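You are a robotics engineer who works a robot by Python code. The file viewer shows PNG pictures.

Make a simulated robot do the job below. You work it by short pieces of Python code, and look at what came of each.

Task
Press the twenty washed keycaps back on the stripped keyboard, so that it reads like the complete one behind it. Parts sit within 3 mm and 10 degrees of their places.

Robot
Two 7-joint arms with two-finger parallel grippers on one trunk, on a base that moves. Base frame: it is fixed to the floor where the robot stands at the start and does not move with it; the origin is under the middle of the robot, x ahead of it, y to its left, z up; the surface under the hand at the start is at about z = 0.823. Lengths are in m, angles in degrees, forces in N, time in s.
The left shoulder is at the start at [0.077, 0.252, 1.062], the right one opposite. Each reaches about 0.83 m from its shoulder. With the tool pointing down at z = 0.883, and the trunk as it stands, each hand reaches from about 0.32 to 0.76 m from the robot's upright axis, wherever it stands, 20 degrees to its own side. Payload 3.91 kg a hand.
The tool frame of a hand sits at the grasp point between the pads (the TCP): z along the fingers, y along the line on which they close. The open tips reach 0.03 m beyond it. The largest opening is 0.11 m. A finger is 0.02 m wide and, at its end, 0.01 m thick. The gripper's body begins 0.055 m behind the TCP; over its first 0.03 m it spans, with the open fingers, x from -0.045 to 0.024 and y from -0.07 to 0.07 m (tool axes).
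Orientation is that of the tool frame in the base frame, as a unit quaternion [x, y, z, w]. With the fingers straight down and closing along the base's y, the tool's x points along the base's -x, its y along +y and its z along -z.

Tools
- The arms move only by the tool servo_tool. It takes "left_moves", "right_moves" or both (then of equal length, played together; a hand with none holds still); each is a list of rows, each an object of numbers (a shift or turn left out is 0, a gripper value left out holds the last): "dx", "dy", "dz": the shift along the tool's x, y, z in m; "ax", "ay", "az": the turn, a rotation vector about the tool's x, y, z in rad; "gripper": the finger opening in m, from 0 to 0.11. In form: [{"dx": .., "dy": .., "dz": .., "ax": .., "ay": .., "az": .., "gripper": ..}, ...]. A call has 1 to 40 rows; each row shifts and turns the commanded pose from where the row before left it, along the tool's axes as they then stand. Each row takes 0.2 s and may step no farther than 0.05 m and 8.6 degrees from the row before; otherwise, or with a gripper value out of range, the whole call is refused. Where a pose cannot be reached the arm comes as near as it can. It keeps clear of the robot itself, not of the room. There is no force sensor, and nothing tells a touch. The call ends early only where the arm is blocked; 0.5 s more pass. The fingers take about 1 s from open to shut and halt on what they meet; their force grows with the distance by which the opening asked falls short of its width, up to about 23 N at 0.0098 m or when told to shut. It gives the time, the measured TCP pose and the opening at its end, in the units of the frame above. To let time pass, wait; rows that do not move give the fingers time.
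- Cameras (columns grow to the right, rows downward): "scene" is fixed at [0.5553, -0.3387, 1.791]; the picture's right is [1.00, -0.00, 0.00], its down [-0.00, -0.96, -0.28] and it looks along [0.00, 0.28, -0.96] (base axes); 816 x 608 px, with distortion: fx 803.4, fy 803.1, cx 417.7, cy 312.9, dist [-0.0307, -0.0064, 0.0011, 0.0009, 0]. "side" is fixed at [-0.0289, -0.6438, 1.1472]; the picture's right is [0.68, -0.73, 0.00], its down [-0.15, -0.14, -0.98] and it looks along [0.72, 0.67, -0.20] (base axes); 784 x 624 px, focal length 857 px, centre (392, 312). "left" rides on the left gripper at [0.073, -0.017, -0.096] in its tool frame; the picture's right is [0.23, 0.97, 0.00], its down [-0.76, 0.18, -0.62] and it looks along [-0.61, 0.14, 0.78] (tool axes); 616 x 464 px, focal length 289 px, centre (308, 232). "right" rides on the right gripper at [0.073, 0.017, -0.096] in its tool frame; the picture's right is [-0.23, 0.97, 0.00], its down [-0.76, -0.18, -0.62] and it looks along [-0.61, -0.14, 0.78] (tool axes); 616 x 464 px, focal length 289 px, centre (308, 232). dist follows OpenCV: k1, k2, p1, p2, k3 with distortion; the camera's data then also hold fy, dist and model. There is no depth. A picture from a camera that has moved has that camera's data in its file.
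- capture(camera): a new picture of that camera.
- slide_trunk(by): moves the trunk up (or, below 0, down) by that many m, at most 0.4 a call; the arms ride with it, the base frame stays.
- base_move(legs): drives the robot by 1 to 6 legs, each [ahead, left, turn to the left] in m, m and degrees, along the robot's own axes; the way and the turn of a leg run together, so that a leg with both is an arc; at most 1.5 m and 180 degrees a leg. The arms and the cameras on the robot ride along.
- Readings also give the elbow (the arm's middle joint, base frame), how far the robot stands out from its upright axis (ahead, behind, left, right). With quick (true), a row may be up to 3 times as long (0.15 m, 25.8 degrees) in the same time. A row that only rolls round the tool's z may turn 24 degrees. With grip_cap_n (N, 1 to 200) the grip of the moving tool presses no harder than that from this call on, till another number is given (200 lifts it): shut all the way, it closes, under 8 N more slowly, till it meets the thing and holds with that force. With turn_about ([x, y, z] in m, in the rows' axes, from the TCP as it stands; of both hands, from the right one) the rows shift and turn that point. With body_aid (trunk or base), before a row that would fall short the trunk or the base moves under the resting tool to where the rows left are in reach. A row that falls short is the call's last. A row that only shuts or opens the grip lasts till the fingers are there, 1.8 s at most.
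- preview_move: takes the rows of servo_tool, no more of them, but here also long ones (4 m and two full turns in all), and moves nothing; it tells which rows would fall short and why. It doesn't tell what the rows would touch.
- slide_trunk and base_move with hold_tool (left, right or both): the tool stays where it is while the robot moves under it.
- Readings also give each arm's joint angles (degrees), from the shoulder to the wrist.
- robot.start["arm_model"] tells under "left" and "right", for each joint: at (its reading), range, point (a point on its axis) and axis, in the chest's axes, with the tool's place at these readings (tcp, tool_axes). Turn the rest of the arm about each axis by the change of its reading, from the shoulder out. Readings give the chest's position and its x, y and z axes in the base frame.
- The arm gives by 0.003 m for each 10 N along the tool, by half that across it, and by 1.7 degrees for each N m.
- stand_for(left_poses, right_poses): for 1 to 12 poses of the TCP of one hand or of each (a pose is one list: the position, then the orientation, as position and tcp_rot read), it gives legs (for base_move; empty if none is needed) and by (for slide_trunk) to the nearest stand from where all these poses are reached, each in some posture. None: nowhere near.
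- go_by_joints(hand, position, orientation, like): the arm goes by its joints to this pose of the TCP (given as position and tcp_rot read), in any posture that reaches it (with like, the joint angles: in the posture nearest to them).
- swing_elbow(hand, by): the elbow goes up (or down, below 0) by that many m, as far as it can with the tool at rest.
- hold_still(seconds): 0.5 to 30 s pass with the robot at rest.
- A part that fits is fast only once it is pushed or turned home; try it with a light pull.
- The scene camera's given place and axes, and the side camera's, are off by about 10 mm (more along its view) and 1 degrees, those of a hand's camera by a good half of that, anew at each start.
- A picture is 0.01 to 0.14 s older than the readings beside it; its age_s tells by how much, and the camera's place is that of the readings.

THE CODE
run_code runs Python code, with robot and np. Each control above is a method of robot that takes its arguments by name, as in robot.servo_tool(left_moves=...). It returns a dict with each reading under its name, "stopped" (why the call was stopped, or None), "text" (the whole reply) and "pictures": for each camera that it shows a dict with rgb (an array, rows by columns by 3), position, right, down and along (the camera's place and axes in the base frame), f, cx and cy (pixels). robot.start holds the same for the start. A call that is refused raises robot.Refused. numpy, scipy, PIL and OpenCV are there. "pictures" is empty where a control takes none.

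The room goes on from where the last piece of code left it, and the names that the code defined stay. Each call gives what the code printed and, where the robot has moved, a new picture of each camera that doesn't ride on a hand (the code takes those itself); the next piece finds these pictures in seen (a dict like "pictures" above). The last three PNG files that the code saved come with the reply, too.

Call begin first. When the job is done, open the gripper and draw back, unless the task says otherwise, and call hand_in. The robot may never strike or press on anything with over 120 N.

Request:
begin()

```text
The code runs in /workdir/runs/start0.
t: 0.0
left_position: [0.4971, 0.2119, 1.1685]
left_tcp_rot: [0.001, 1.0, 0.0, 0.0]
left_opening: 0.11
left_joint angles: [154.1, 35.5, -84.8, 84.0, -64.6, 115.2, -124.6]
left_elbow: [0.3208, 0.4208, 1.215]
right_position: [0.3678, -0.2274, 1.1259]
right_tcp_rot: [0.001, 1.0, 0.0, 0.0]
right_opening: 0.11
right_joint angles: [146.5, 49.6, -69.4, 116.9, -55.3, 115.2, -101.6]
right_elbow: [0.2883, -0.4863, 1.1693]
trunk travel left (down, up): [-0.325, 0.189]
robot x, y, heading: [-0.0038, 0.0026, 0.1]
stands out: [0.549, 0.311, 0.492, 0.559]
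chest position: [0.0604, 0.0005, 1.0728]
chest axes: [[0.8457, 0.0, -0.5337], [0.0, 1.0, 0.0], [0.5337, 0.0, 0.8457]]
at 0 s; pictures: scene, side
```

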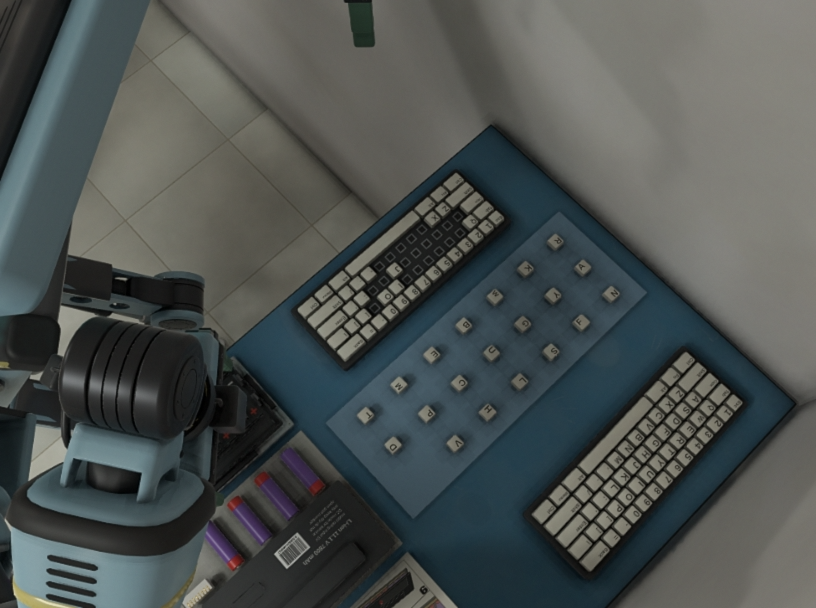

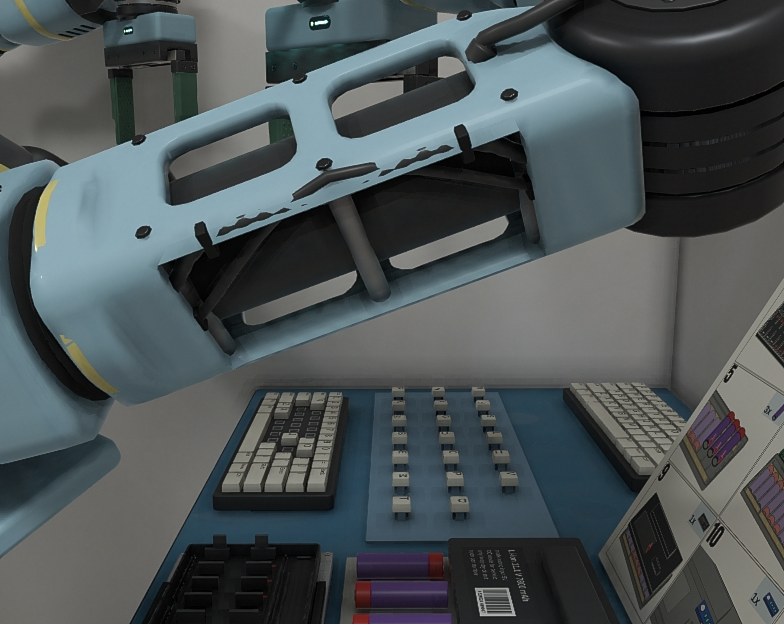

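```python
import cv2, json, time
from PIL import Image
print(robot.start.keys())
for k,v in robot.start.items():
    if k not in('pictures',): print(k, v)
print({k:{a:(b if a!='rgb' else b.shape) for a,b in v.items()} for k,v in robot.start['pictures'].items()})
sc=robot.start['pictures']['scene']['rgb']
Image.fromarray(sc[120:600,280:800]).resize((1560,1440),Image.BICUBIC).save('scene_big.png')
for c in ('left','right'):
    r=robot.capture(camera=c)
    p=r['pictures'][c]
    print({a:(b if a!='rgb' else b.shape) for a,b in p.items()})
    Image.fromarray(p['rgb']).save(c+'.png')
```

```text
dict_keys(['stopped', 'text', 't', 'left_position', 'left_tcp_rot', 'left_opening', 'left_joint angles', 'left_elbow', 'right_position', 'right_tcp_rot', 'right_opening', 'right_joint angles', 'right_elbow', 'trunk travel left (down, up)', 'robot x, y, heading', 'stands out', 'chest position', 'chest axes', 'pictures', 'arm_model'])
stopped None
text t: 0.0
left_position: [0.4971, 0.2119, 1.1685]
left_tcp_rot: [0.001, 1.0, 0.0, 0.0]
left_opening: 0.11
left_joint angles: [154.1, 35.5, -84.8, 84.0, -64.6, 115.2, -124.6]
left_elbow: [0.3208, 0.4208, 1.215]
right_position: [0.3678, -0.2274, 1.1259]
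right_tcp_rot: [0.001, 1.0, 0.0, 0.0]
right_opening: 0.11
right_joint angles: [146.5, 49.6, -69.4, 116.9, -55.3, 115.2, -101.6]
right_elbow: [0.2883, -0.4863, 1.1693]
trunk travel left (down, up): [-0.325, 0.189]
robot x, y, heading: [-0.0038, 0.0026, 0.1]
stands out: [0.549, 0.311, 0.492, 0.559]
chest position: [0.0604, 0.0005, 1.0728]
chest axes: [[0.8457, 0.0, -0.5337], [0.0, 1.0, 0.0], [0.5337, 0.0, 0.8457]]
t 0.0
left_position [0.4971, 0.2119, 1.1685]
left_tcp_rot [0.001, 1.0, 0.0, 0.0]
left_opening 0.11
left_joint angles [154.1, 35.5, -84.8, 84.0, -64.6, 115.2, -124.6]
left_elbow [0.3208, 0.4208, 1.215]
right_position [0.3678, -0.2274, 1.1259]
right_tcp_rot [0.001, 1.0, 0.0, 0.0]
right_opening 0.11
right_joint angles [146.5, 49.6, -69.4, 116.9, -55.3, 115.2, -101.6]
right_elbow [0.2883, -0.4863, 1.1693]
trunk travel left (down, up) [-0.325, 0.189]
robot x, y, heading [-0.0038, 0.0026, 0.1]
stands out [0.549, 0.311, 0.492, 0.559]
chest position [0.0604, 0.0005, 1.0728]
chest axes [[0.8457, 0.0, -0.5337], [0.0, 1.0, 0.0], [0.5337, 0.0, 0.8457]]
arm_model {'left': {'at': [154.14, 35.5, -84.81, 83.99, -64.65, 115.16, -124.56], 'range': [[-66.0, 170.0], [-23.0, 147.0], [-147.0, 147.0], [2.0, 144.0], [-164.0, 164.0], [-115.0, 115.0], [-172.0, 172.0]], 'point': [[0.02, 0.182, 0.0], [0.02, 0.252, 0.0], [0.0555, 0.31, 0.0731], [0.1433, 0.4209, 0.2606], [0.1737, 0.3675, 0.343], [0.217, 0.2118, 0.4753], [0.2464, 0.2118, 0.4288]], 'axis': [[0.0, -1.0, 0.0], [-0.8999, 0.0, 0.4362], [-0.3551, -0.5807, -0.7326], [0.9191, -0.0736, -0.3872], [-0.2072, 0.7455, -0.6335], [0.6965, 0.5671, 0.4396], [-0.5337, 0.0, 0.8457]], 'slides': [False, False, False, False, False, False, False], 'tcp': [0.3184, 0.2118, 0.3146], 'tool_axes': [[-0.8457, 0.0001, -0.5337], [0.0001, 1.0, 0.0], [0.5337,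 0.0, -0.8457]]}, 'right': {'at': [146.51, 49.6, -69.43, 116.9, -55.28, 115.16, -101.59], 'range': [[-66.0, 170.0], [-23.0, 147.0], [-147.0, 147.0], [2.0, 144.0], [-164.0, 164.0], [-115.0, 115.0], [-172.0, 172.0]], 'point': [[0.02, -0.182, 0.0], [0.02, -0.252, 0.0], [0.0557, -0.328, 0.054], [0.142, -0.4872, 0.2036], [0.1458, -0.4123, 0.2738], [0.1307, -0.2273, 0.3696], [0.1601, -0.2272, 0.3231]], 'axis': [[0.0, -1.0, 0.0], [0.834, 0.0, -0.5518], [0.3576, -0.7615, 0.5406], [-0.9285, -0.2278, 0.2934], [-0.0724, 0.8857, 0.4586], [-0.8283, 0.2028, -0.5223], [0.5337, 0.0015, -0.8457]], 'slides': [False, False, False, False, False, False, False], 'tcp': [0.2321, -0.227, 0.2089], 'tool_axes': [[-0.8457, 0.0019, -0.5337], [0.0008, 1.0, 0.0022], [0.5337, 0.0015, -0.8457]]}}
{'scene': {'position': array([ 0.5553, -0.3387,  1.791 ]), 'right': array([ 1.e+00, -3.e-04,  0.e+00]), 'down': array([-3.000e-04, -9.602e-01, -2.794e-01]), 'along': array([ 1.000e-04,  2.794e-01, -9.602e-01]), 'f': 803.4, 'cx': 417.7, 'cy': 312.9, 'fy': 803.1, 'dist': array([-0.0307, -0.0064,  0.0011,  0.0009,  0.    ]), 'model': 'radial', 'age_s': 0.086, 'rgb': (608, 816, 3)}, 'right': {'position': array([ 0.2952, -0.2096,  1.2216]), 'right': array([0.2308, 0.973 , 0.0013]), 'down': array([ 0.7614, -0.1814,  0.6223]), 'along': array([ 0.6057, -0.1426, -0.7828]), 'f': 288.6, 'cx': 308.0, 'cy': 232.0, 'age_s': 0.104, 'rgb': (464, 616, 3)}, 'left': {'position': array([0.4245, 0.1942, 1.2629]), 'right': array([-2.283e-01,  9.736e-01, -2.000e-04]), 'down': array([0.7605, 0.1785, 0.6244]), 'along': array([ 0.608 ,  0.1425, -0.7811]), 'f': 288.6, 'cx': 308.0, 'cy': 232.0, 'age_s': 0.1, 'rgb': (464, 616, 3)}, 'side': {'position': array([-0.0289, -0.6438,  1.1472]), 'right': array([ 0.6806, -0.7327,  0.    ]), 'down':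 array([-0.1474, -0.1369, -0.9796]), 'along': array([ 0.7177,  0.6667, -0.2011]), 'f': 857.2, 'cx': 392.0, 'cy': 312.0, 'age_s': 0.078, 'rgb': (624, 784, 3)}}
{'position': array([0.4245, 0.1942, 1.2629]), 'right': array([-2.283e-01,  9.736e-01, -2.000e-04]), 'down': array([0.7605, 0.1785, 0.6244]), 'along': array([ 0.608 ,  0.1425, -0.7811]), 'f': 288.6, 'cx': 308.0, 'cy': 232.0, 'age_s': 0.1, 'rgb': (464, 616, 3)}
{'position': array([ 0.2952, -0.2096,  1.2216]), 'right': array([0.2308, 0.973 , 0.0013]), 'down': array([ 0.7614, -0.1814,  0.6223]), 'along': array([ 0.6057, -0.1426, -0.7828]), 'f': 288.6, 'cx': 308.0, 'cy': 232.0, 'age_s': 0.104, 'rgb': (464, 616, 3)}
at 0 s; pictures: scene_big.png, left.png, right.png
```

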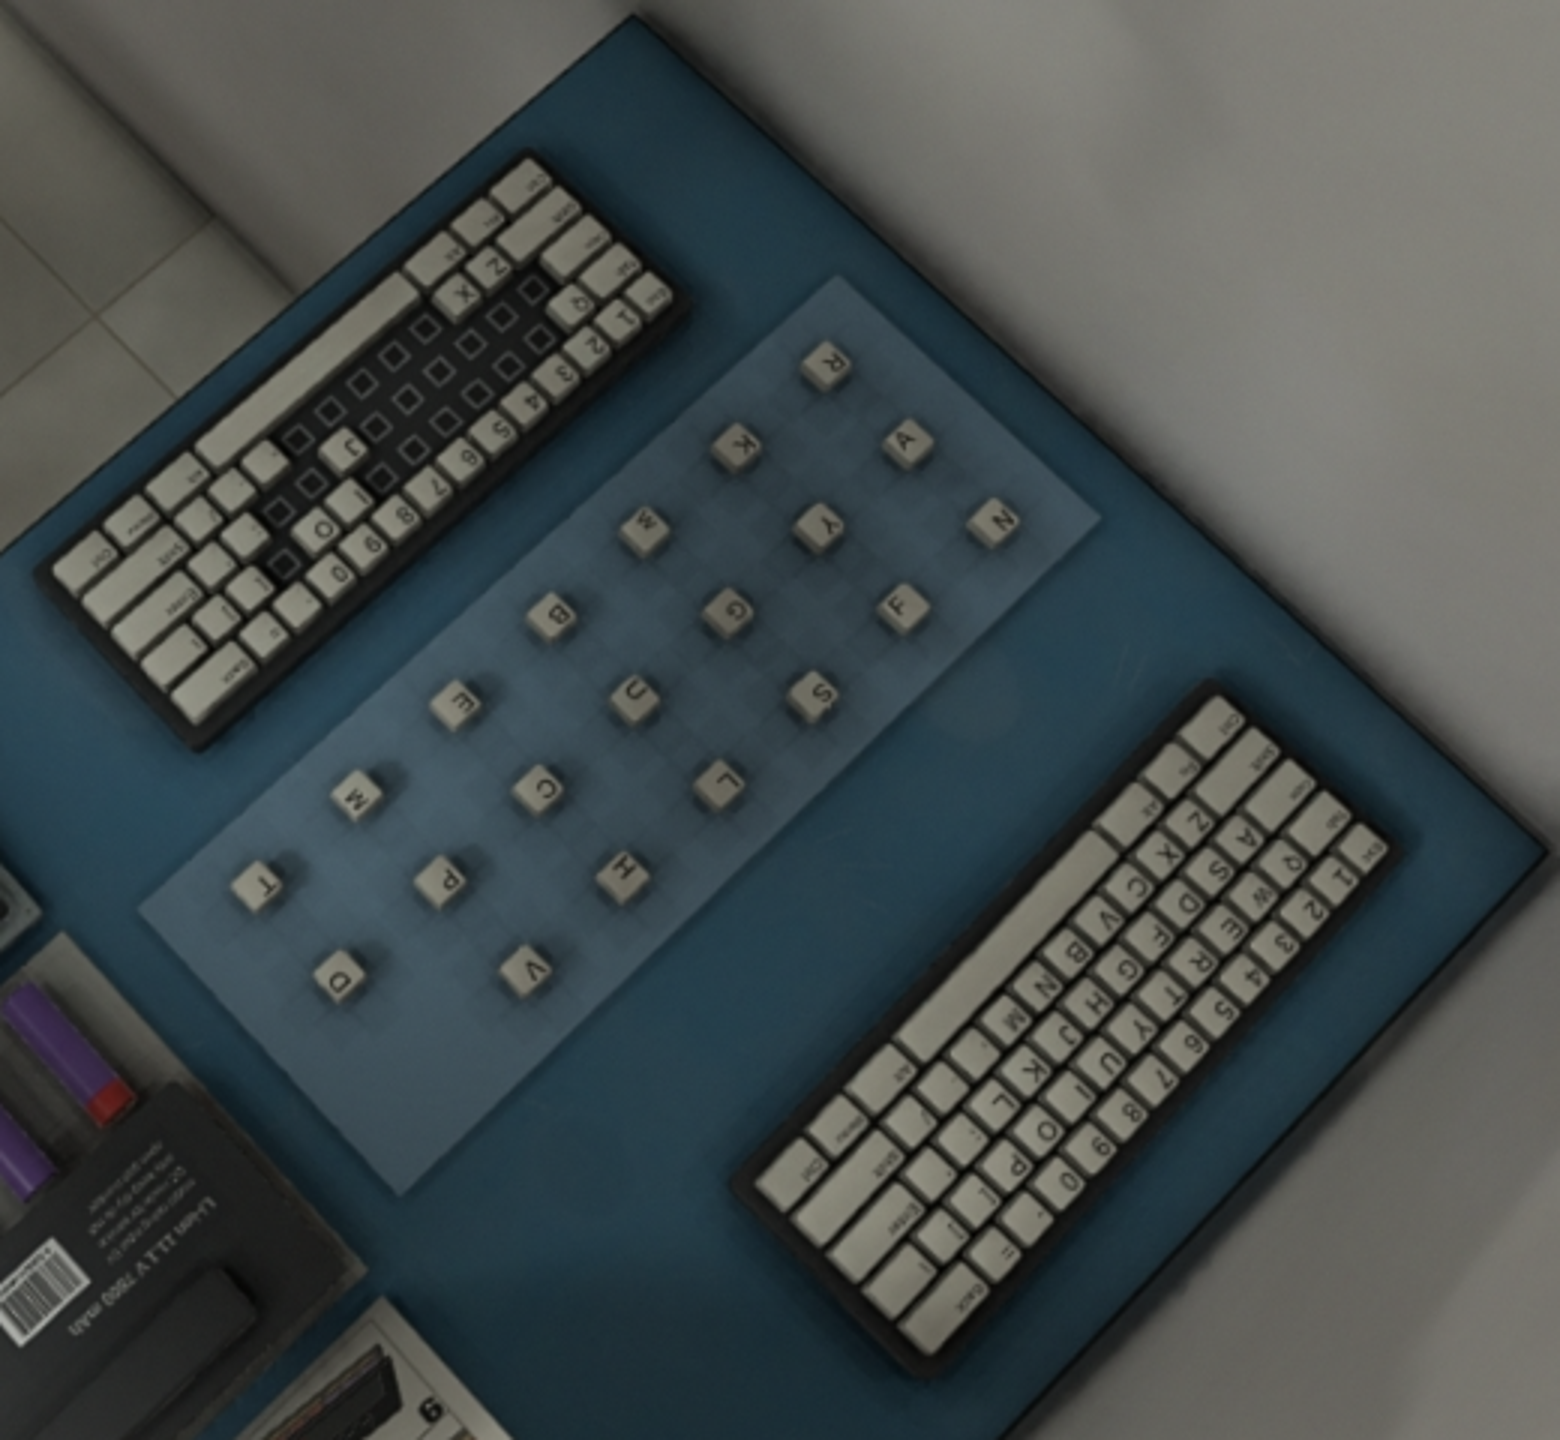

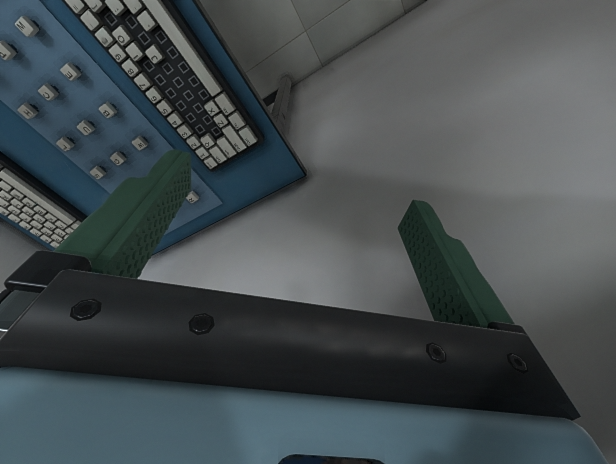

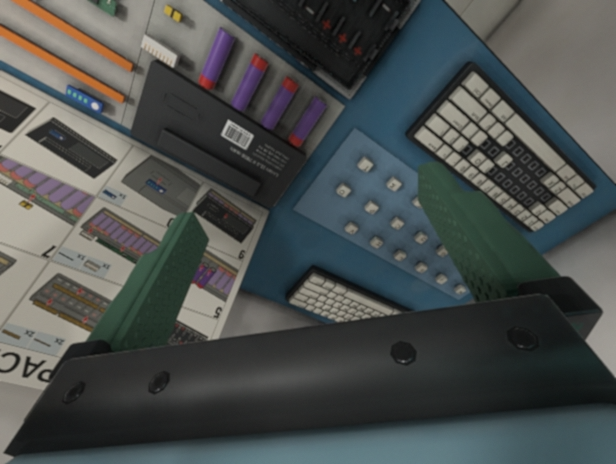

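```python
import datetime
from scipy.spatial.transform import Rotation as Rot
np.set_printoptions(precision=4,suppress=True,linewidth=160)
def ray(p,uv):
    uv=np.atleast_2d(np.array(uv,float))
    if 'dist' in p:
        K=np.array([[p['f'],0,p['cx']],[0,p['fy'],p['cy']],[0,0,1]])
        n=cv2.undistortPoints(uv.reshape(-1,1,2),K,p['dist']).reshape(-1,2)
    else: n=(uv-[p['cx'],p['cy']])/p['f']
    return n[:,:1]*p['right']+n[:,1:]*p['down']+p['along']
def onz(p,uv,z):
    d=ray(p,uv); t=(z-p['position'][2])/d[:,2]
    return p['position']+d*t[:,None]
def proj(p,X):
    X=np.atleast_2d(X)-p['position']
    c=np.stack([X@p['right'],X@p['down'],X@p['along']],1)
    if 'dist' in p:
        K=np.array([[p['f'],0,p['cx']],[0,p['fy'],p['cy']],[0,0,1]])
        return cv2.projectPoints(c.reshape(-1,1,3),np.zeros(3),np.zeros(3),K,p['dist'])[0].reshape(-1,2)
    return c[:,:2]/c[:,2:]*p['f']+[p['cx'],p['cy']]
def tri(obs):
    A=np.zeros((3,3));b=np.zeros(3)
    for p,uv in obs:
        d=ray(p,uv)[0]; d/=np.linalg.norm(d); M=np.eye(3)-np.outer(d,d); A+=M; b+=M@p['position']
    return np.linalg.solve(A,b)
P0=robot.start['pictures']; S=P0['scene']
print('table',onz(S,[(492,125),(797,403),(230,350),(607,607)],0.823))
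print('wall floor',onz(S,[(380,220),(155,0)],0))
print('kb',onz(S,[(457,168),(511,222),(346,371),(291,311)],0.84))
print('caps',onz(S,[(555,242),(611,294),(365,415),(393,445),(455,444)],0.85))
print('ref kb',onz(S,[(685,345),(747,402),(589,581),(523,515)],0.84))
print('poster foot',onz(S,[(408,552),(450,600)],0.823))
print('R cap',tri([(S,(555,241)),(P0['side'],(398,388))]))
print('T cap',tri([(S,(365,415)),(P0['side'],(402,499))]))
print('table corner',tri([(S,(492,125)),(P0['side'],(247,387))]))
print('table corner',tri([(S,(492,125)),(P0['left'],(306,176))]))
print('poster corner',tri([(S,(408,552)),(P0['side'],(599,556))]), tri([(P0['right'],(270,210)),(P0['side'],(599,556))]))
sd=P0['side']['rgb']
Image.fromarray(sd[370:560,200:560]).resize((1440,760),Image.BICUBIC).save('side_big.png')
```

```text
table [[ 0.6557  0.2073  0.823 ]
 [ 1.0191 -0.1717  0.823 ]
 [ 0.3224 -0.1049  0.823 ]
 [ 0.7708 -0.4059  0.823 ]]
wall floor [[ 0.4649  0.4153  0.    ]
 [-0.1406  1.0468  0.    ]]
kb [[ 0.6066  0.1348  0.84  ]
 [ 0.6745  0.0589  0.84  ]
 [ 0.4688 -0.1351  0.84  ]
 [ 0.3989 -0.0595  0.84  ]]
caps [[ 0.7275  0.0277  0.85  ]
 [ 0.7931 -0.0407  0.85  ]
 [ 0.4933 -0.19    0.85  ]
 [ 0.5266 -0.2252  0.85  ]
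 [ 0.5988 -0.224   0.85  ]]
ref kb [[ 0.882  -0.1028  0.84  ]
 [ 0.9503 -0.1733  0.84  ]
 [ 0.7483 -0.3769  0.84  ]
 [ 0.6764 -0.3042  0.84  ]]
poster foot [[ 0.544  -0.3452  0.823 ]
 [ 0.592  -0.3979  0.823 ]]
R cap [0.7252 0.0378 0.8416]
T cap [ 0.4887 -0.1832  0.8389]
table corner [0.6453 0.2216 0.8201]
table corner [0.6674 0.2432 0.7729]
poster corner [ 0.5422 -0.3418  0.822 ] [ 0.5468 -0.3346  0.8181]
at 0 s; pictures: side_big.png
```

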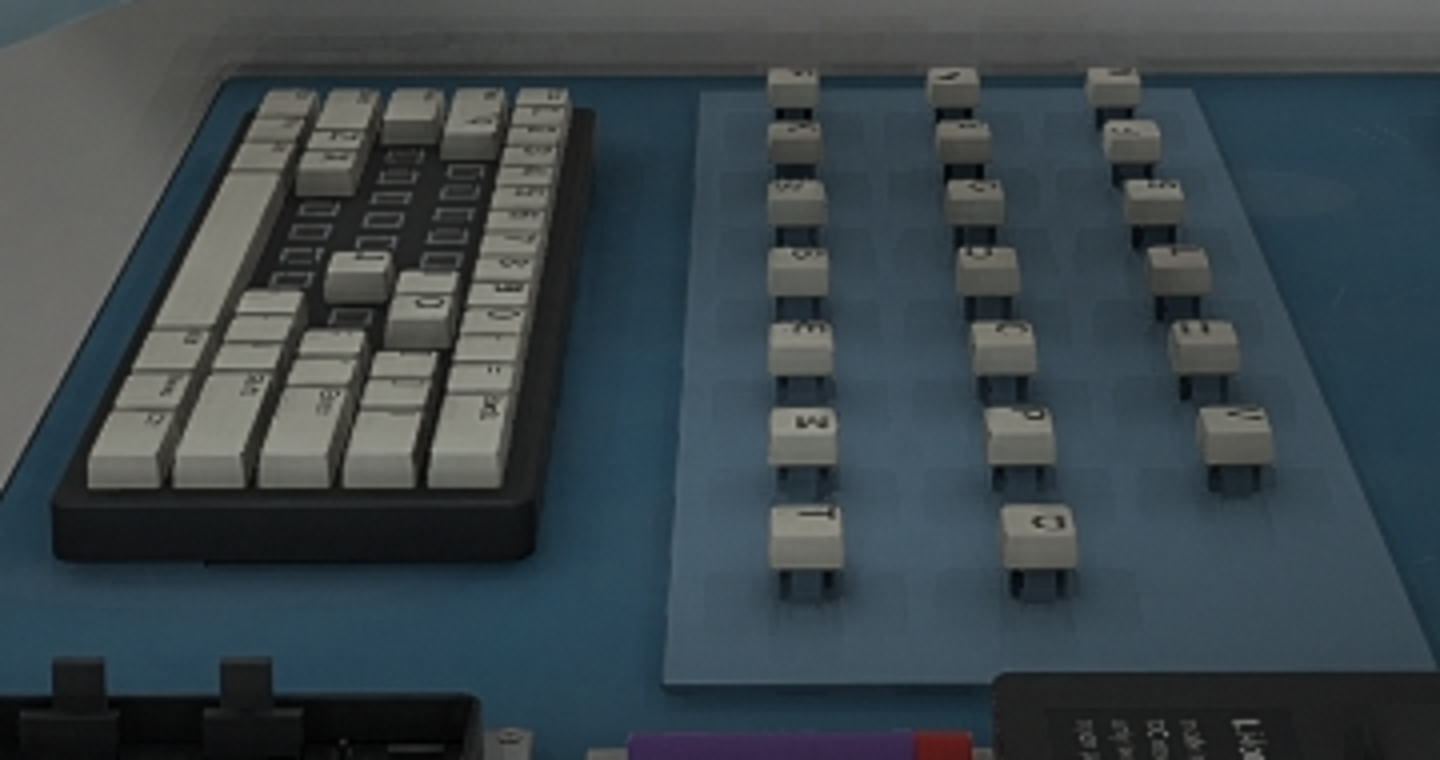

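```python
import pickle
ST={'r':robot.start}
def upd(r):
    if 'right_position' in r: ST['r']=r
    return r
def pose(h,r=None):
    r=r or ST['r']
    return np.array(r[h+'_position'],float),Rot.from_quat(r[h+'_tcp_rot']).as_matrix()
def Rdown(xang):
    # tool pointing down, tool x at base azimuth xang (deg)
    a=np.radians(xang); x=np.array([np.cos(a),np.sin(a),0]); z=np.array([0,0,-1.]); return np.stack([x,np.cross(z,x),z],1)
def mkrows(p0,R0,p1,R1,step=0.04,astep=8.0,rv=None,g=None):
    if rv is None: rv=Rot.from_matrix(R0.T@R1).as_rotvec()
    n=int(max(1,np.ceil(np.linalg.norm(p1-p0)/step),np.ceil(np.degrees(np.linalg.norm(rv))/astep)))
    rows=[];R=R0.copy();dR=Rot.from_rotvec(rv/n).as_matrix()
    for i in range(n):
        d=R.T@((p1-p0)/n)
        row=dict(dx=d[0],dy=d[1],dz=d[2],ax=rv[0]/n,ay=rv[1]/n,az=rv[2]/n)
        if g is not None: row['gripper']=g
        rows.append({k:float(v) for k,v in row.items()}); R=R@dR
    return rows
def show(r,h):
    p,R=pose(h,r)
    print(h,p,'xaz %.2f'%np.degrees(np.arctan2(R[1,0],R[0,0])),'z',R[:,2],'open',r[h+'_opening'],'J',r[h+'_joint angles'],'elb',r[h+'_elbow'],'stopped',r['stopped'],'t',r['t'])
def goto(h,p1,R1,step=0.04,astep=8.0,g=None,rv=None,prev=False,**kw):
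    p0,R0=pose(h)
    rows=mkrows(p0,R0,np.array(p1,float),R1,step,astep,rv,g)
    if prev:
        r=robot.preview_move(**{h+'_moves':rows}); print(r['text']); return r
    r=upd(robot.servo_tool(**{h+'_moves':rows},**kw)); show(r,h); return r
SHOTS=[]
def shot(c,name=None,scale=1):
    r=robot.capture(camera=c); upd(r); p=r['pictures'][c]; p['cam']=c
    if c in('left','right'):
        p['tp'],p['tR']=pose(c,r); p['open']=r[c+'_opening']
    SHOTS.append(p); p['id']=len(SHOTS)-1
    if name:
        im=Image.fromarray(p['rgb'])
        if scale!=1: im=im.resize((int(im.width*scale),int(im.height*scale)),Image.BICUBIC)
        im.save(name+'.png')
    return p
print(robot.capture(camera='right').keys())
goto('right',[0.52,-0.12,1.0],Rdown(226),prev=True)
goto('right',[0.52,-0.12,1.0],Rdown(136),prev=True)
for nm,pp in dict(N=[0.79,-0.04,0.87],R=[0.725,0.03,0.87],A=[0.61,0.07,0.88]).items():
    for az in (46,136,226,316):
        r=robot.stand_for(right_poses=[list(pp)+list(Rot.from_matrix(Rdown(az)).as_quat())]); print(nm,az,r['text'][:200])
```

```text
dict_keys(['stopped', 'text', 'taken', 'pictures'])
every row is in reach
every row is in reach
N 46 legs: [[0.15, 0.075, 0.0], [0.0, 0.0, 15.0]]
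by: 0.0
N 136 legs: [[0.15, 0.075, 0.0], [0.0, 0.0, 15.0]]
by: 0.0
N 226 legs: [[0.15, 0.075, 0.0], [0.0, 0.0, 15.0]]
by: 0.0
N 316 legs: [[0.15, 0.075, 0.0], [0.0, 0.0, 15.0]]
by: 0.0
R 46 legs: [[0.15, 0.15, 0.0]]
by: 0.0
R 136 legs: [[0.15, 0.15, 0.0]]
by: 0.0
R 226 legs: [[0.15, 0.15, 0.0]]
by: 0.0
R 316 legs: [[0.15, 0.15, 0.0]]
by: 0.0
A 46 legs: [[0.075, 0.075, 0.0]]
by: 0.0
A 136 legs: [[0.075, 0.075, 0.0]]
by: 0.0
A 226 legs: [[0.075, 0.075, 0.0]]
by: 0.0
A 316 legs: [[0.075, 0.075, 0.0]]
by: 0.0
at 0 s; pictures: scene, side
```

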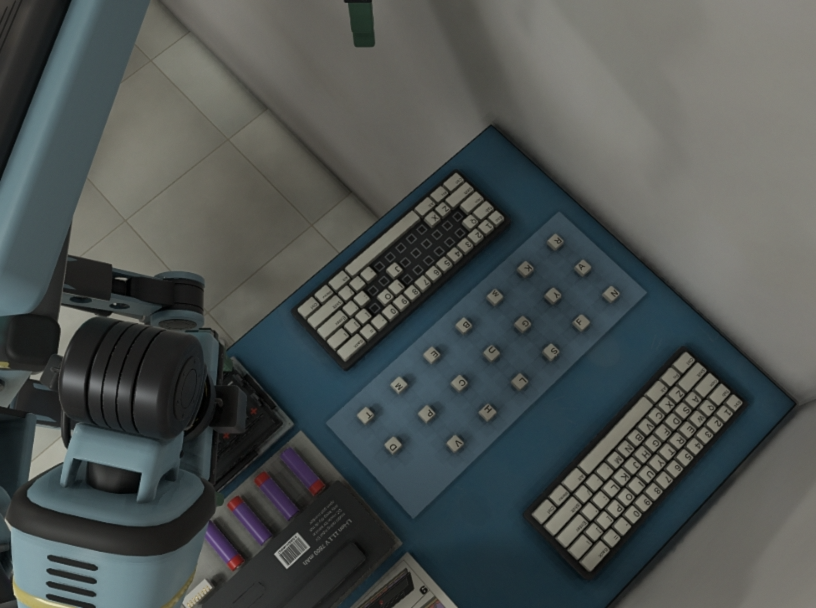

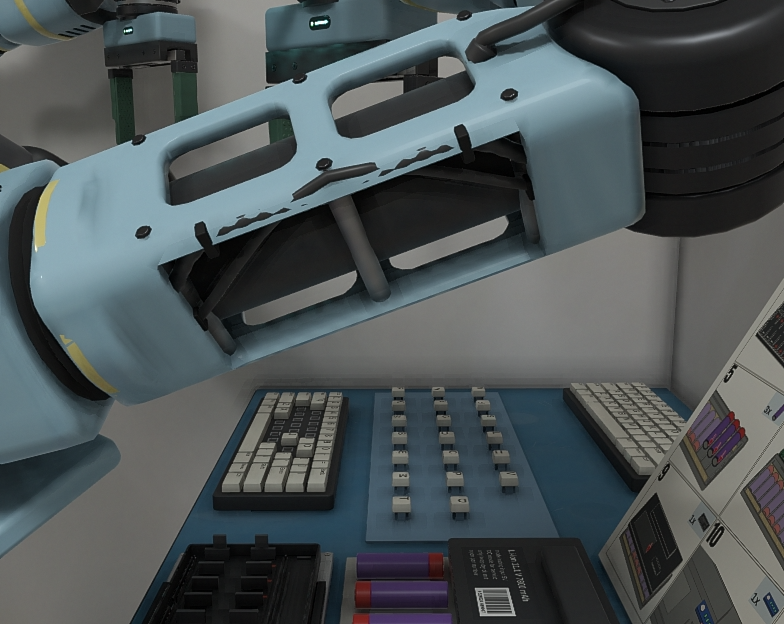

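```python
for tgt in ([0.43,0.2,1.15],[0.36,0.2,1.12],[0.30,0.22,1.08]):
    r=goto('left',tgt,Rdown(180),step=0.025)
    e=r['left_elbow']; print('elbow wall dist',(0.87-e[0]-e[1])/1.414)
    if r['stopped'] or e[0]+e[1]>0.76: break
print(r['text'])
p=shot('left','left')
```

```text
left [0.4288 0.1988 1.1511] xaz 179.89 z [ 0.002 -0.    -1.   ] open 0.11 J [155.1, 41.2, -82.8, 101.4, -58.1, 111.7, -111.9] elb [0.3017, 0.4477, 1.213] stopped None t 1.2
elbow wall dist 0.08528995756718533
left [0.3607 0.2012 1.1179] xaz 179.89 z [ 0.002 -0.    -1.   ] open 0.11 J [155.8, 47.9, -81.3, 118.5, -52.8, 106.9, -101.9] elb [0.2761, 0.4776, 1.203] stopped None t 2.5
elbow wall dist 0.08224893917963222
left [0.3011 0.2197 1.082 ] xaz -179.31 z [-0.004 -0.    -1.   ] open 0.11 J [156.0, 55.9, -80.0, 133.6, -48.9, 102.6, -95.2] elb [0.2476, 0.5099, 1.1854] stopped None t 3.6
elbow wall dist 0.0795615275813296
t: 3.6
left_position: [0.3011, 0.2197, 1.082]
left_tcp_rot: [-0.006, 1.0, 0.0, -0.002]
left_opening: 0.11
left_joint angles: [156.0, 55.9, -80.0, 133.6, -48.9, 102.6, -95.2]
left_elbow: [0.2476, 0.5099, 1.1854]
right_position: [0.3678, -0.2274, 1.1258]
right_tcp_rot: [0.001, 1.0, 0.0, 0.0]
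right_opening: 0.11
right_joint angles: [146.3, 49.7, -69.5, 117.0, -55.4, 115.0, -101.6]
right_elbow: [0.2879, -0.4868, 1.1701]
left joints allow a turn about the tool's z of: [80.0, -270.0]
trunk travel left (down, up): [-0.325, 0.189]
robot x, y, heading: [-0.0038, 0.0026, 0.1]
stands out: [0.413, 0.311, 0.579, 0.56]
chest position: [0.0598, 0.0001, 1.0745]
chest axes: [[0.8464, -0.0001, -0.5326], [0.0, 1.0, 0.0], [0.5326, 0.0, 0.8464]]
Traceback (most recent call last):
  File "code4", line 7, in <module>
    p=shot('left','left')
  File "code3", line 36, in shot
    p['tp'],p['tR']=pose(c,r); p['open']=r[c+'_opening']
                    ~~~~^^^^^
  File "code3", line 9, in pose
    return np.array(r[h+'_position'],float),Rot.from_quat(r[h+'_tcp_rot']).as_matrix()
                    ~^^^^^^^^^^^^^^^
KeyError: 'left_position'
at 4 s; pictures: scene, side
```

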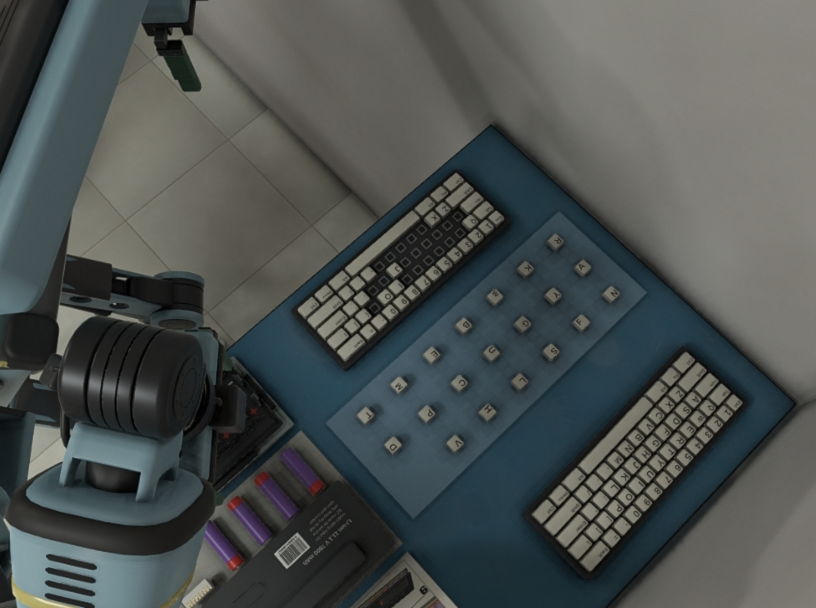

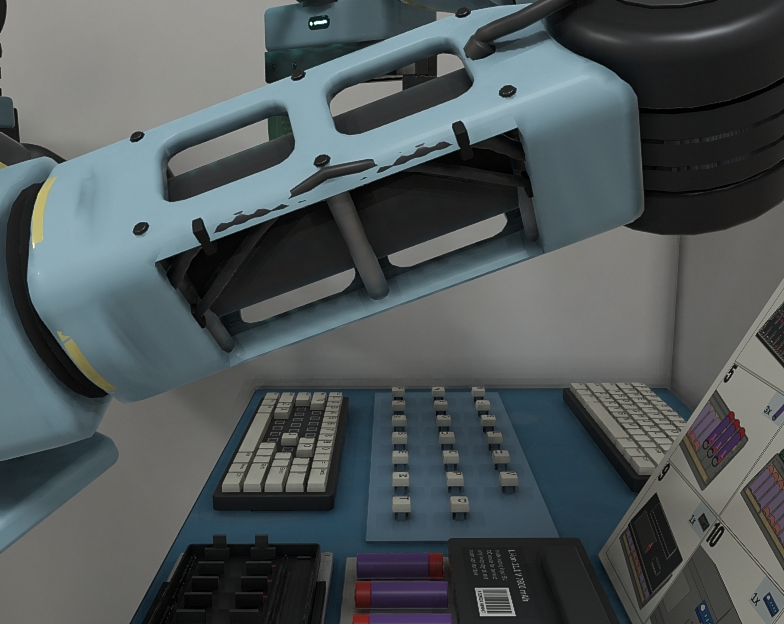

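```python
def shot(c,name=None,scale=1):
    r=robot.capture(camera=c); p=dict(r['pictures'][c]); p['cam']=c
    if c in('left','right'):
        p['tp'],p['tR']=pose(c); p['open']=ST['r'][c+'_opening']
    SHOTS.append(p); p['id']=len(SHOTS)-1
    if name:
        im=Image.fromarray(p['rgb'])
        if scale!=1: im=im.resize((int(im.width*scale),int(im.height*scale)),Image.BICUBIC)
        im.save(name+'.png')
    return p
r=upd(robot.base_move(legs=[[0,0,30]]))
print(r['text'])
p=shot('left','left'); p=shot('right','right')
```

```text
t: 5.6
left_position: [0.1472, 0.3416, 1.0807]
left_tcp_rot: [-0.268, 0.963, -0.001, -0.004]
left_opening: 0.11
left_joint angles: [155.9, 56.0, -80.0, 133.7, -48.8, 102.7, -95.3]
left_elbow: [-0.0429, 0.5652, 1.1864]
right_position: [0.4326, -0.0086, 1.1259]
right_tcp_rot: [-0.263, 0.965, 0.002, 0.0]
right_opening: 0.11
right_joint angles: [146.3, 49.7, -69.5, 117.0, -55.4, 115.1, -101.6]
right_elbow: [0.4957, -0.278, 1.1682]
trunk travel left (down, up): [-0.326, 0.188]
robot x, y, heading: [-0.0019, 0.0021, 30.6]
stands out: [0.413, 0.311, 0.579, 0.56]
chest position: [0.051, 0.0301, 1.0745]
chest axes: [[0.7289, 0.4302, -0.5326], [-0.5081, 0.8613, 0.0002], [0.4588, 0.2705, 0.8464]]
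at 6 s; pictures: scene, side, left.png, right.png
```

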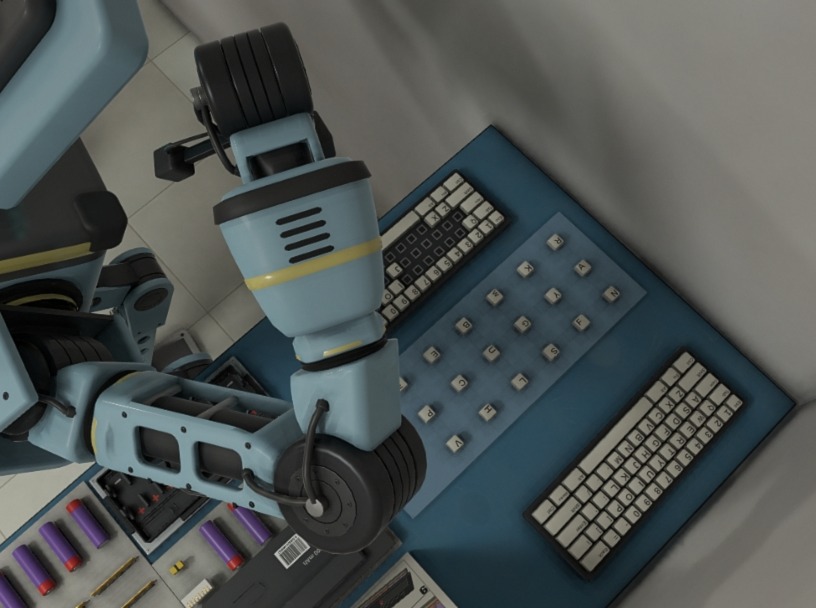

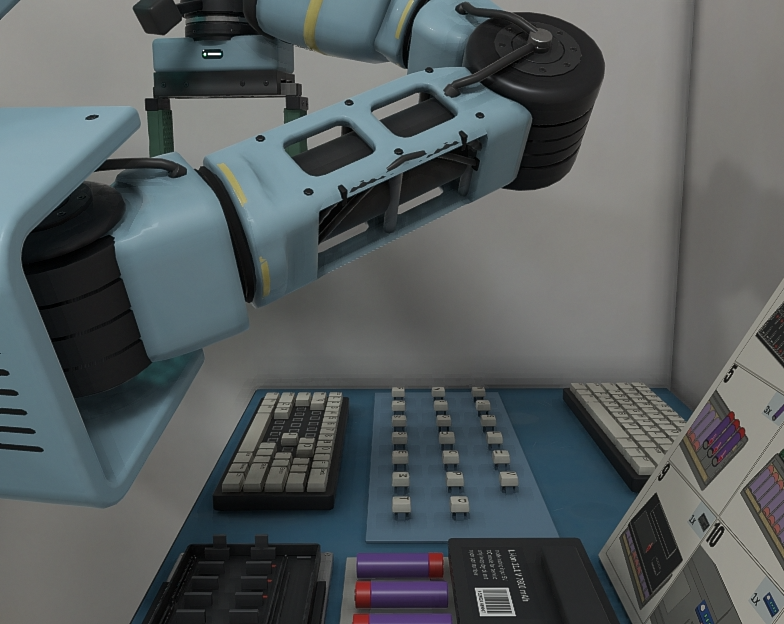

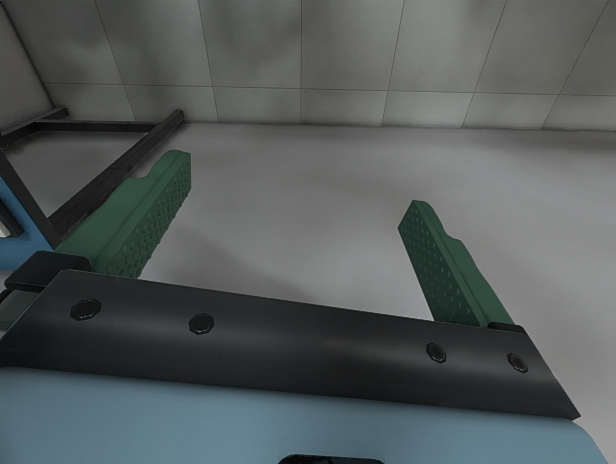

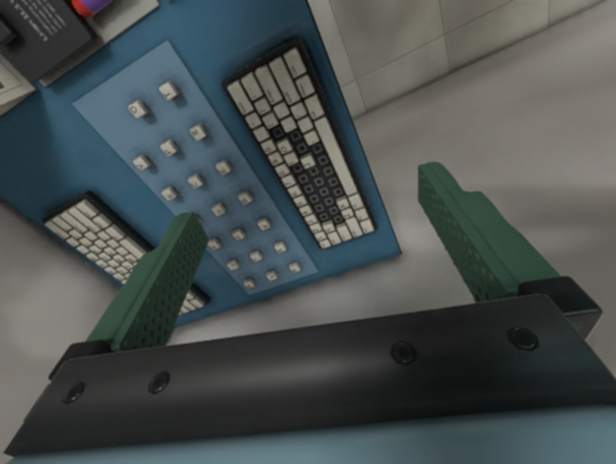

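```python
pl=SHOTS[-2]; pr=SHOTS[-1]
w=onz(pl,[(220,123),(400,126),(600,130)],0); print(w, w[:,0]+w[:,1])
w=onz(pr,[(368,112),(480,67),(610,14)],0); print(w, w[:,0]+w[:,1])
print('corner',tri([(pr,(401,253)),(S,(492,125)),(P0['side'],(247,387))]))
R=pose('left')[1]
goto('left',[0.09,0.36,0.9],Rdown(211),prev=True)
goto('left',[0.06,0.36,0.75],Rdown(211),prev=True)
```

```text
[[ 0.6057  0.2978  0.    ]
 [ 0.1111  0.825   0.    ]
 [-0.4464  1.4231  0.    ]] [0.9035 0.9361 0.9767]
[[0.6231 0.305  0.    ]
 [0.3519 0.635  0.    ]
 [0.0885 0.9518 0.    ]] [0.9281 0.9869 1.0403]
corner [0.6498 0.2292 0.823 ]
left hand would fall short: row 2, 3, 4, 5 (row 2: joint 4 at its end (1 is at the shoulder); short by 0.009 m and 0.0 degrees; the last pose is in reach with the trunk moved by 0.15 m; with body_aid the robot looks for a place from which the rows are in reach)
left hand would fall short: row 2, 3, 4, 5, 6, 7, 8, 9 (row 2: joint 4 at its end (1 is at the shoulder); short by 0.007 m and 0.0 degrees; the last pose is in reach with the trunk moved by 0.1 m; with body_aid the robot looks for a place from which the rows are in reach)
at 6 s; pictures: scene, side
```

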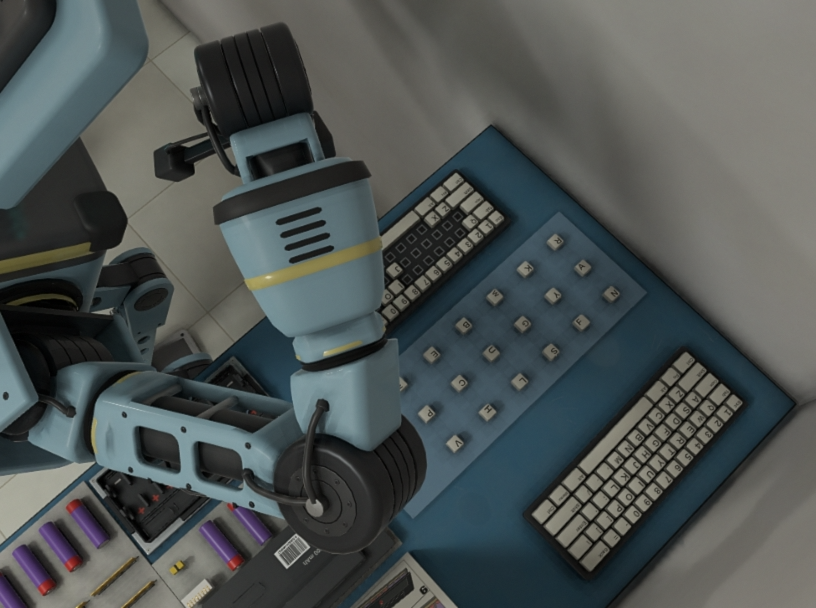

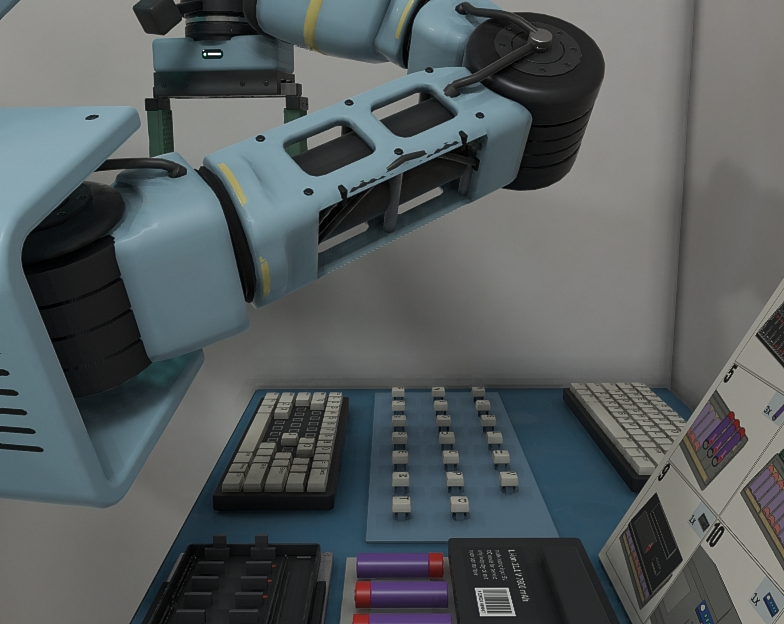

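```python
r=upd(robot.base_move(legs=[[0.095,0.11,0]]))
print(r['text'])
for nm,pp in dict(N=[0.79,-0.035,0.87],R=[0.725,0.035,0.87],As=[0.61,0.085,0.88],Ps=[0.495,-0.055,0.88],T=[0.49,-0.183,0.87],V=[0.6,-0.22,0.87]).items():
    ps=[list(pp)+list(Rot.from_matrix(Rdown(az)).as_quat()) for az in (46,136,226,316)]
    r=robot.stand_for(right_poses=ps); print(nm,r['text'][:200].replace('\n',' '))
```

```text
t: 7.3
left_position: [0.1697, 0.4835, 1.0814]
left_tcp_rot: [-0.269, 0.963, 0.001, -0.003]
left_opening: 0.11
left_joint angles: [155.9, 56.0, -80.0, 133.6, -48.8, 102.7, -95.3]
left_elbow: [-0.0234, 0.7131, 1.1811]
right_position: [0.4546, 0.1336, 1.1258]
right_tcp_rot: [-0.263, 0.965, 0.001, -0.001]
right_opening: 0.11
right_joint angles: [146.3, 49.7, -69.5, 117.0, -55.4, 115.1, -101.6]
right_elbow: [0.5217, -0.1302, 1.1682]
trunk travel left (down, up): [-0.326, 0.188]
robot x, y, heading: [0.0256, 0.1415, 30.6]
stands out: [0.412, 0.312, 0.578, 0.56]
chest position: [0.0736, 0.172, 1.0743]
chest axes: [[0.7283, 0.432, -0.5319], [-0.5098, 0.8603, 0.0007], [0.4579, 0.2707, 0.8468]]
N legs: [[0.075, 0.0, 0.0]] by: 0.0
R legs: [] by: 0.0
As legs: [] by: 0.0
Ps legs: [] by: 0.0
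T legs: [] by: 0.0
V legs: [] by: 0.0
at 7 s; pictures: scene, side
```

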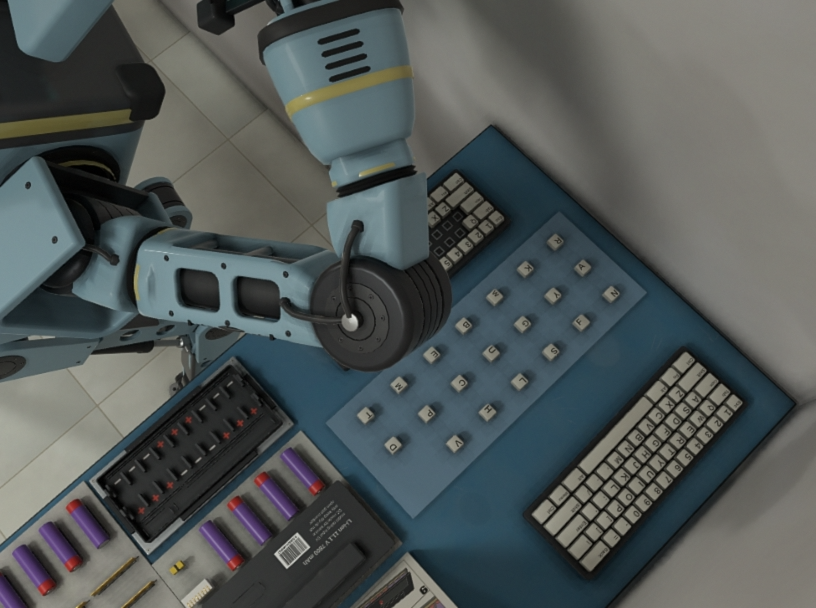

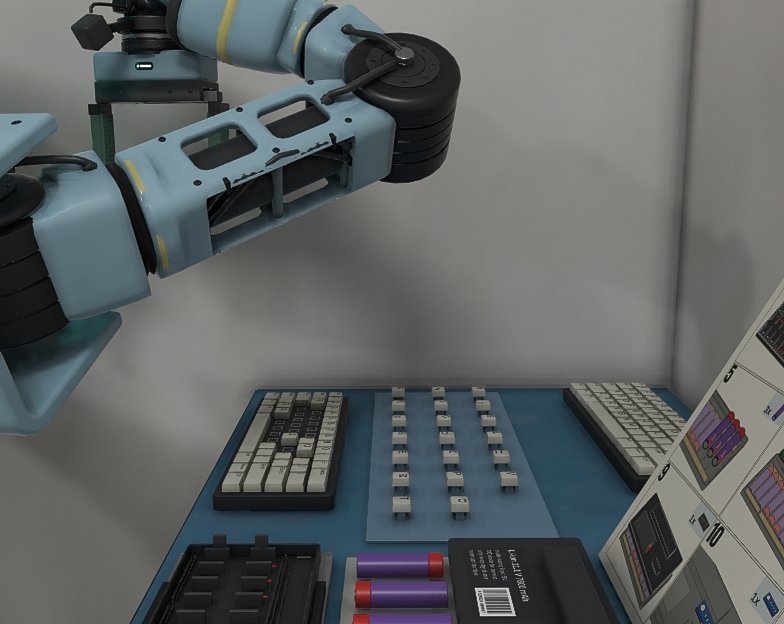

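```python
r=goto('right',[0.56,0.0,1.0],Rdown(226),step=0.03)
print(r['text'])
p=shot('right','right',2)
for az in (136,226,316):
    goto('right',[0.79,-0.035,0.87],Rdown(az),prev=True)
```

```text
right [0.561  0.0008 1.0005] xaz -133.95 z [ 0.0037  0.0016 -1.    ] open 0.11 J [133.4, 80.2, -78.2, 121.3, -76.2, 108.2, -151.8] elb [0.4537, -0.2694, 1.087] stopped None t 9.4
t: 9.4
left_position: [0.1699, 0.4852, 1.0817]
left_tcp_rot: [-0.269, 0.963, -0.001, -0.003]
left_opening: 0.11
left_joint angles: [156.0, 56.0, -80.0, 133.6, -48.8, 102.7, -95.3]
left_elbow: [-0.0245, 0.7095, 1.1834]
right_position: [0.561, 0.0008, 1.0005]
right_tcp_rot: [-0.391, 0.92, 0.0, 0.002]
right_opening: 0.11
right_joint angles: [133.4, 80.2, -78.2, 121.3, -76.2, 108.2, -151.8]
right_elbow: [0.4537, -0.2694, 1.087]
right joints allow a turn about the tool's z of: [320.0, -20.0]
trunk travel left (down, up): [-0.326, 0.188]
robot x, y, heading: [0.0254, 0.1423, 30.9]
stands out: [0.442, 0.311, 0.579, 0.644]
chest position: [0.0745, 0.1732, 1.0746]
chest axes: [[0.7279, 0.4314, -0.5329], [-0.5098, 0.8603, 0.0], [0.4584, 0.2717, 0.8462]]
every row is in reach
right hand would fall short: row 4, 5, 6, 7 (row 4: joint 7 at its end (1 is at the shoulder); short by 0.008 m and 0.0 degrees; another posture of the arm reaches the last pose; with body_aid the robot looks for a place from which the rows are in reach)
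right hand would fall short: row 3, 4, 5, 6, 7, 8, 9, 10, 11, 12 (row 3: joint 7 at its end (1 is at the shoulder); short by 0.022 m and 8.0 degrees; another posture of the arm reaches the last pose; with body_aid the robot looks for a place from which the rows are in reach)
at 9 s; pictures: scene, side, right.png
```

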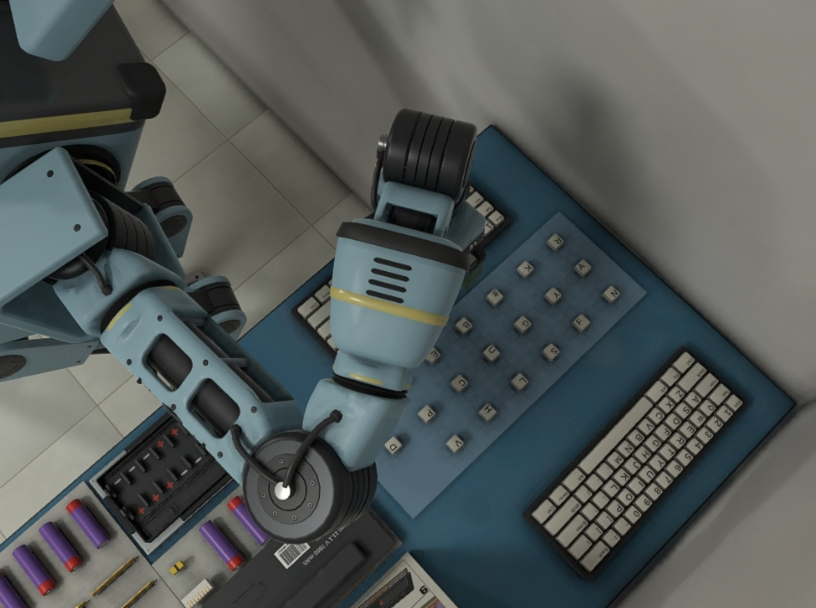

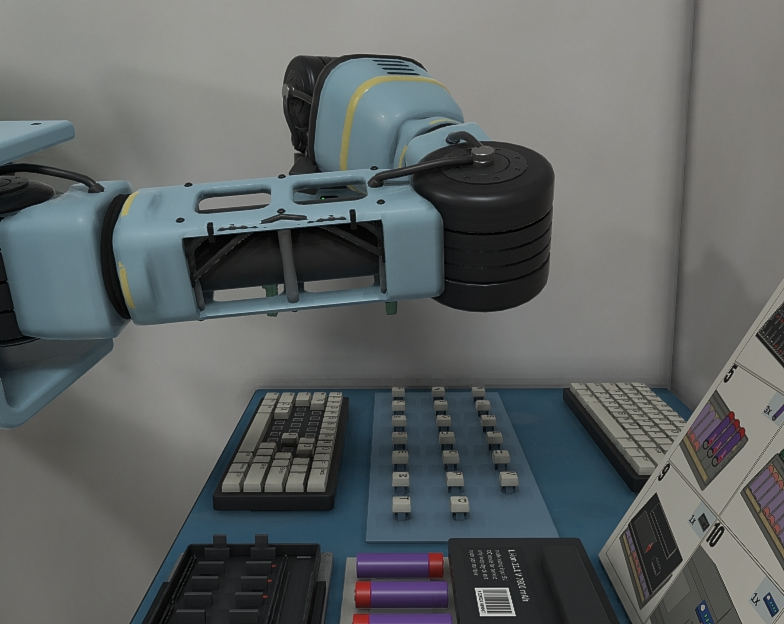

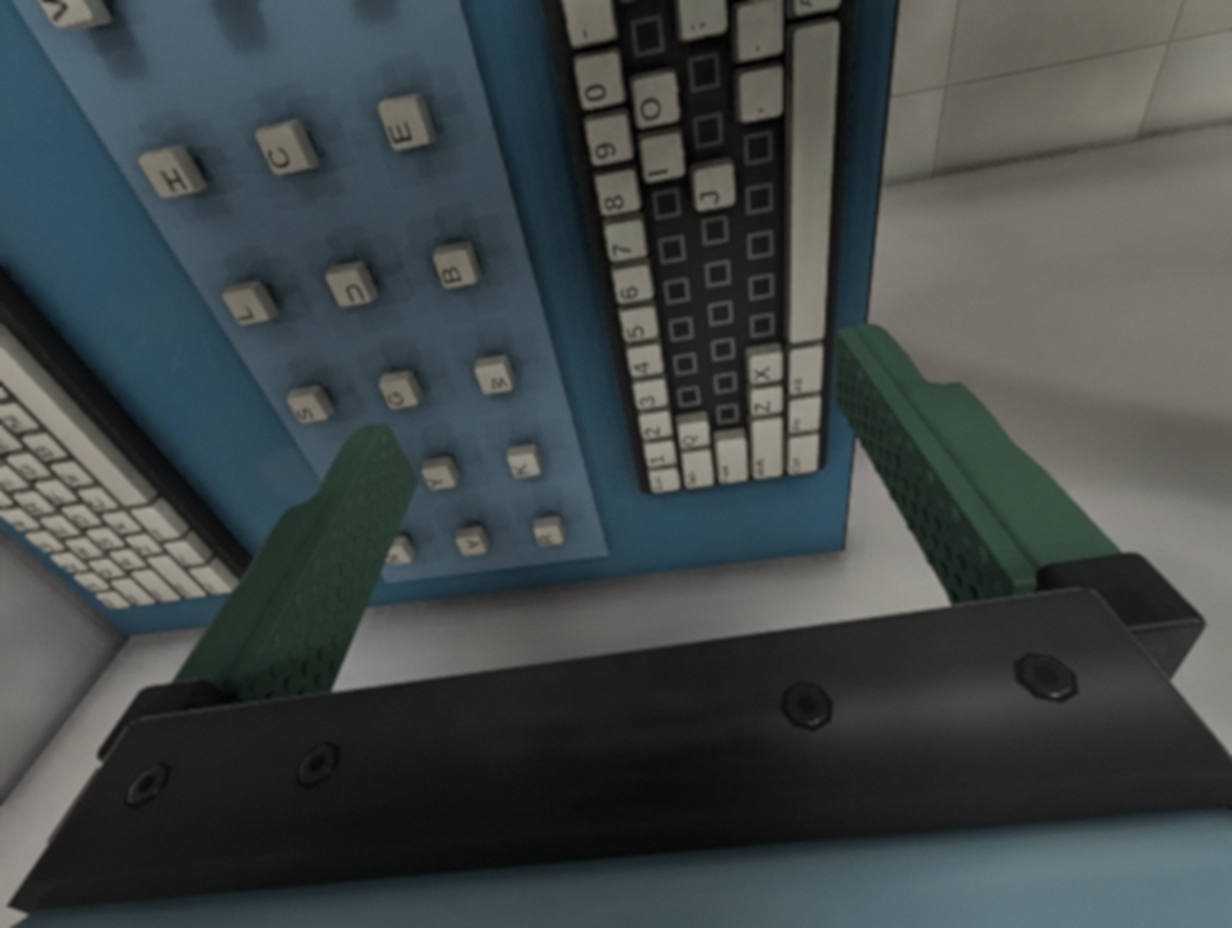

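```python
r=goto('right',[0.555,0.01,0.92],Rdown(226),step=0.02)
p=shot('right','right',2)
r=goto('right',[0.555,0.01,0.92],Rdown(136),step=0.02)
p=shot('right','right2',2)
```

```text
right [0.5549 0.0112 0.9186] xaz -134.10 z [-0.0055 -0.0023 -1.    ] open 0.11 J [123.6, 81.8, -83.6, 126.0, -84.8, 96.5, -150.7] elb [0.449, -0.2758, 1.0728] stopped None t 10.9
right [0.5544 0.0083 0.9203] xaz 135.95 z [ 0.0026  0.0011 -1.    ] open 0.11 J [121.1, 82.1, -81.4, 126.3, -85.5, 96.5, -60.9] elb [0.4469, -0.2787, 1.0735] stopped None t 15.0
at 15 s; pictures: scene, side, right.png, right2.png
```

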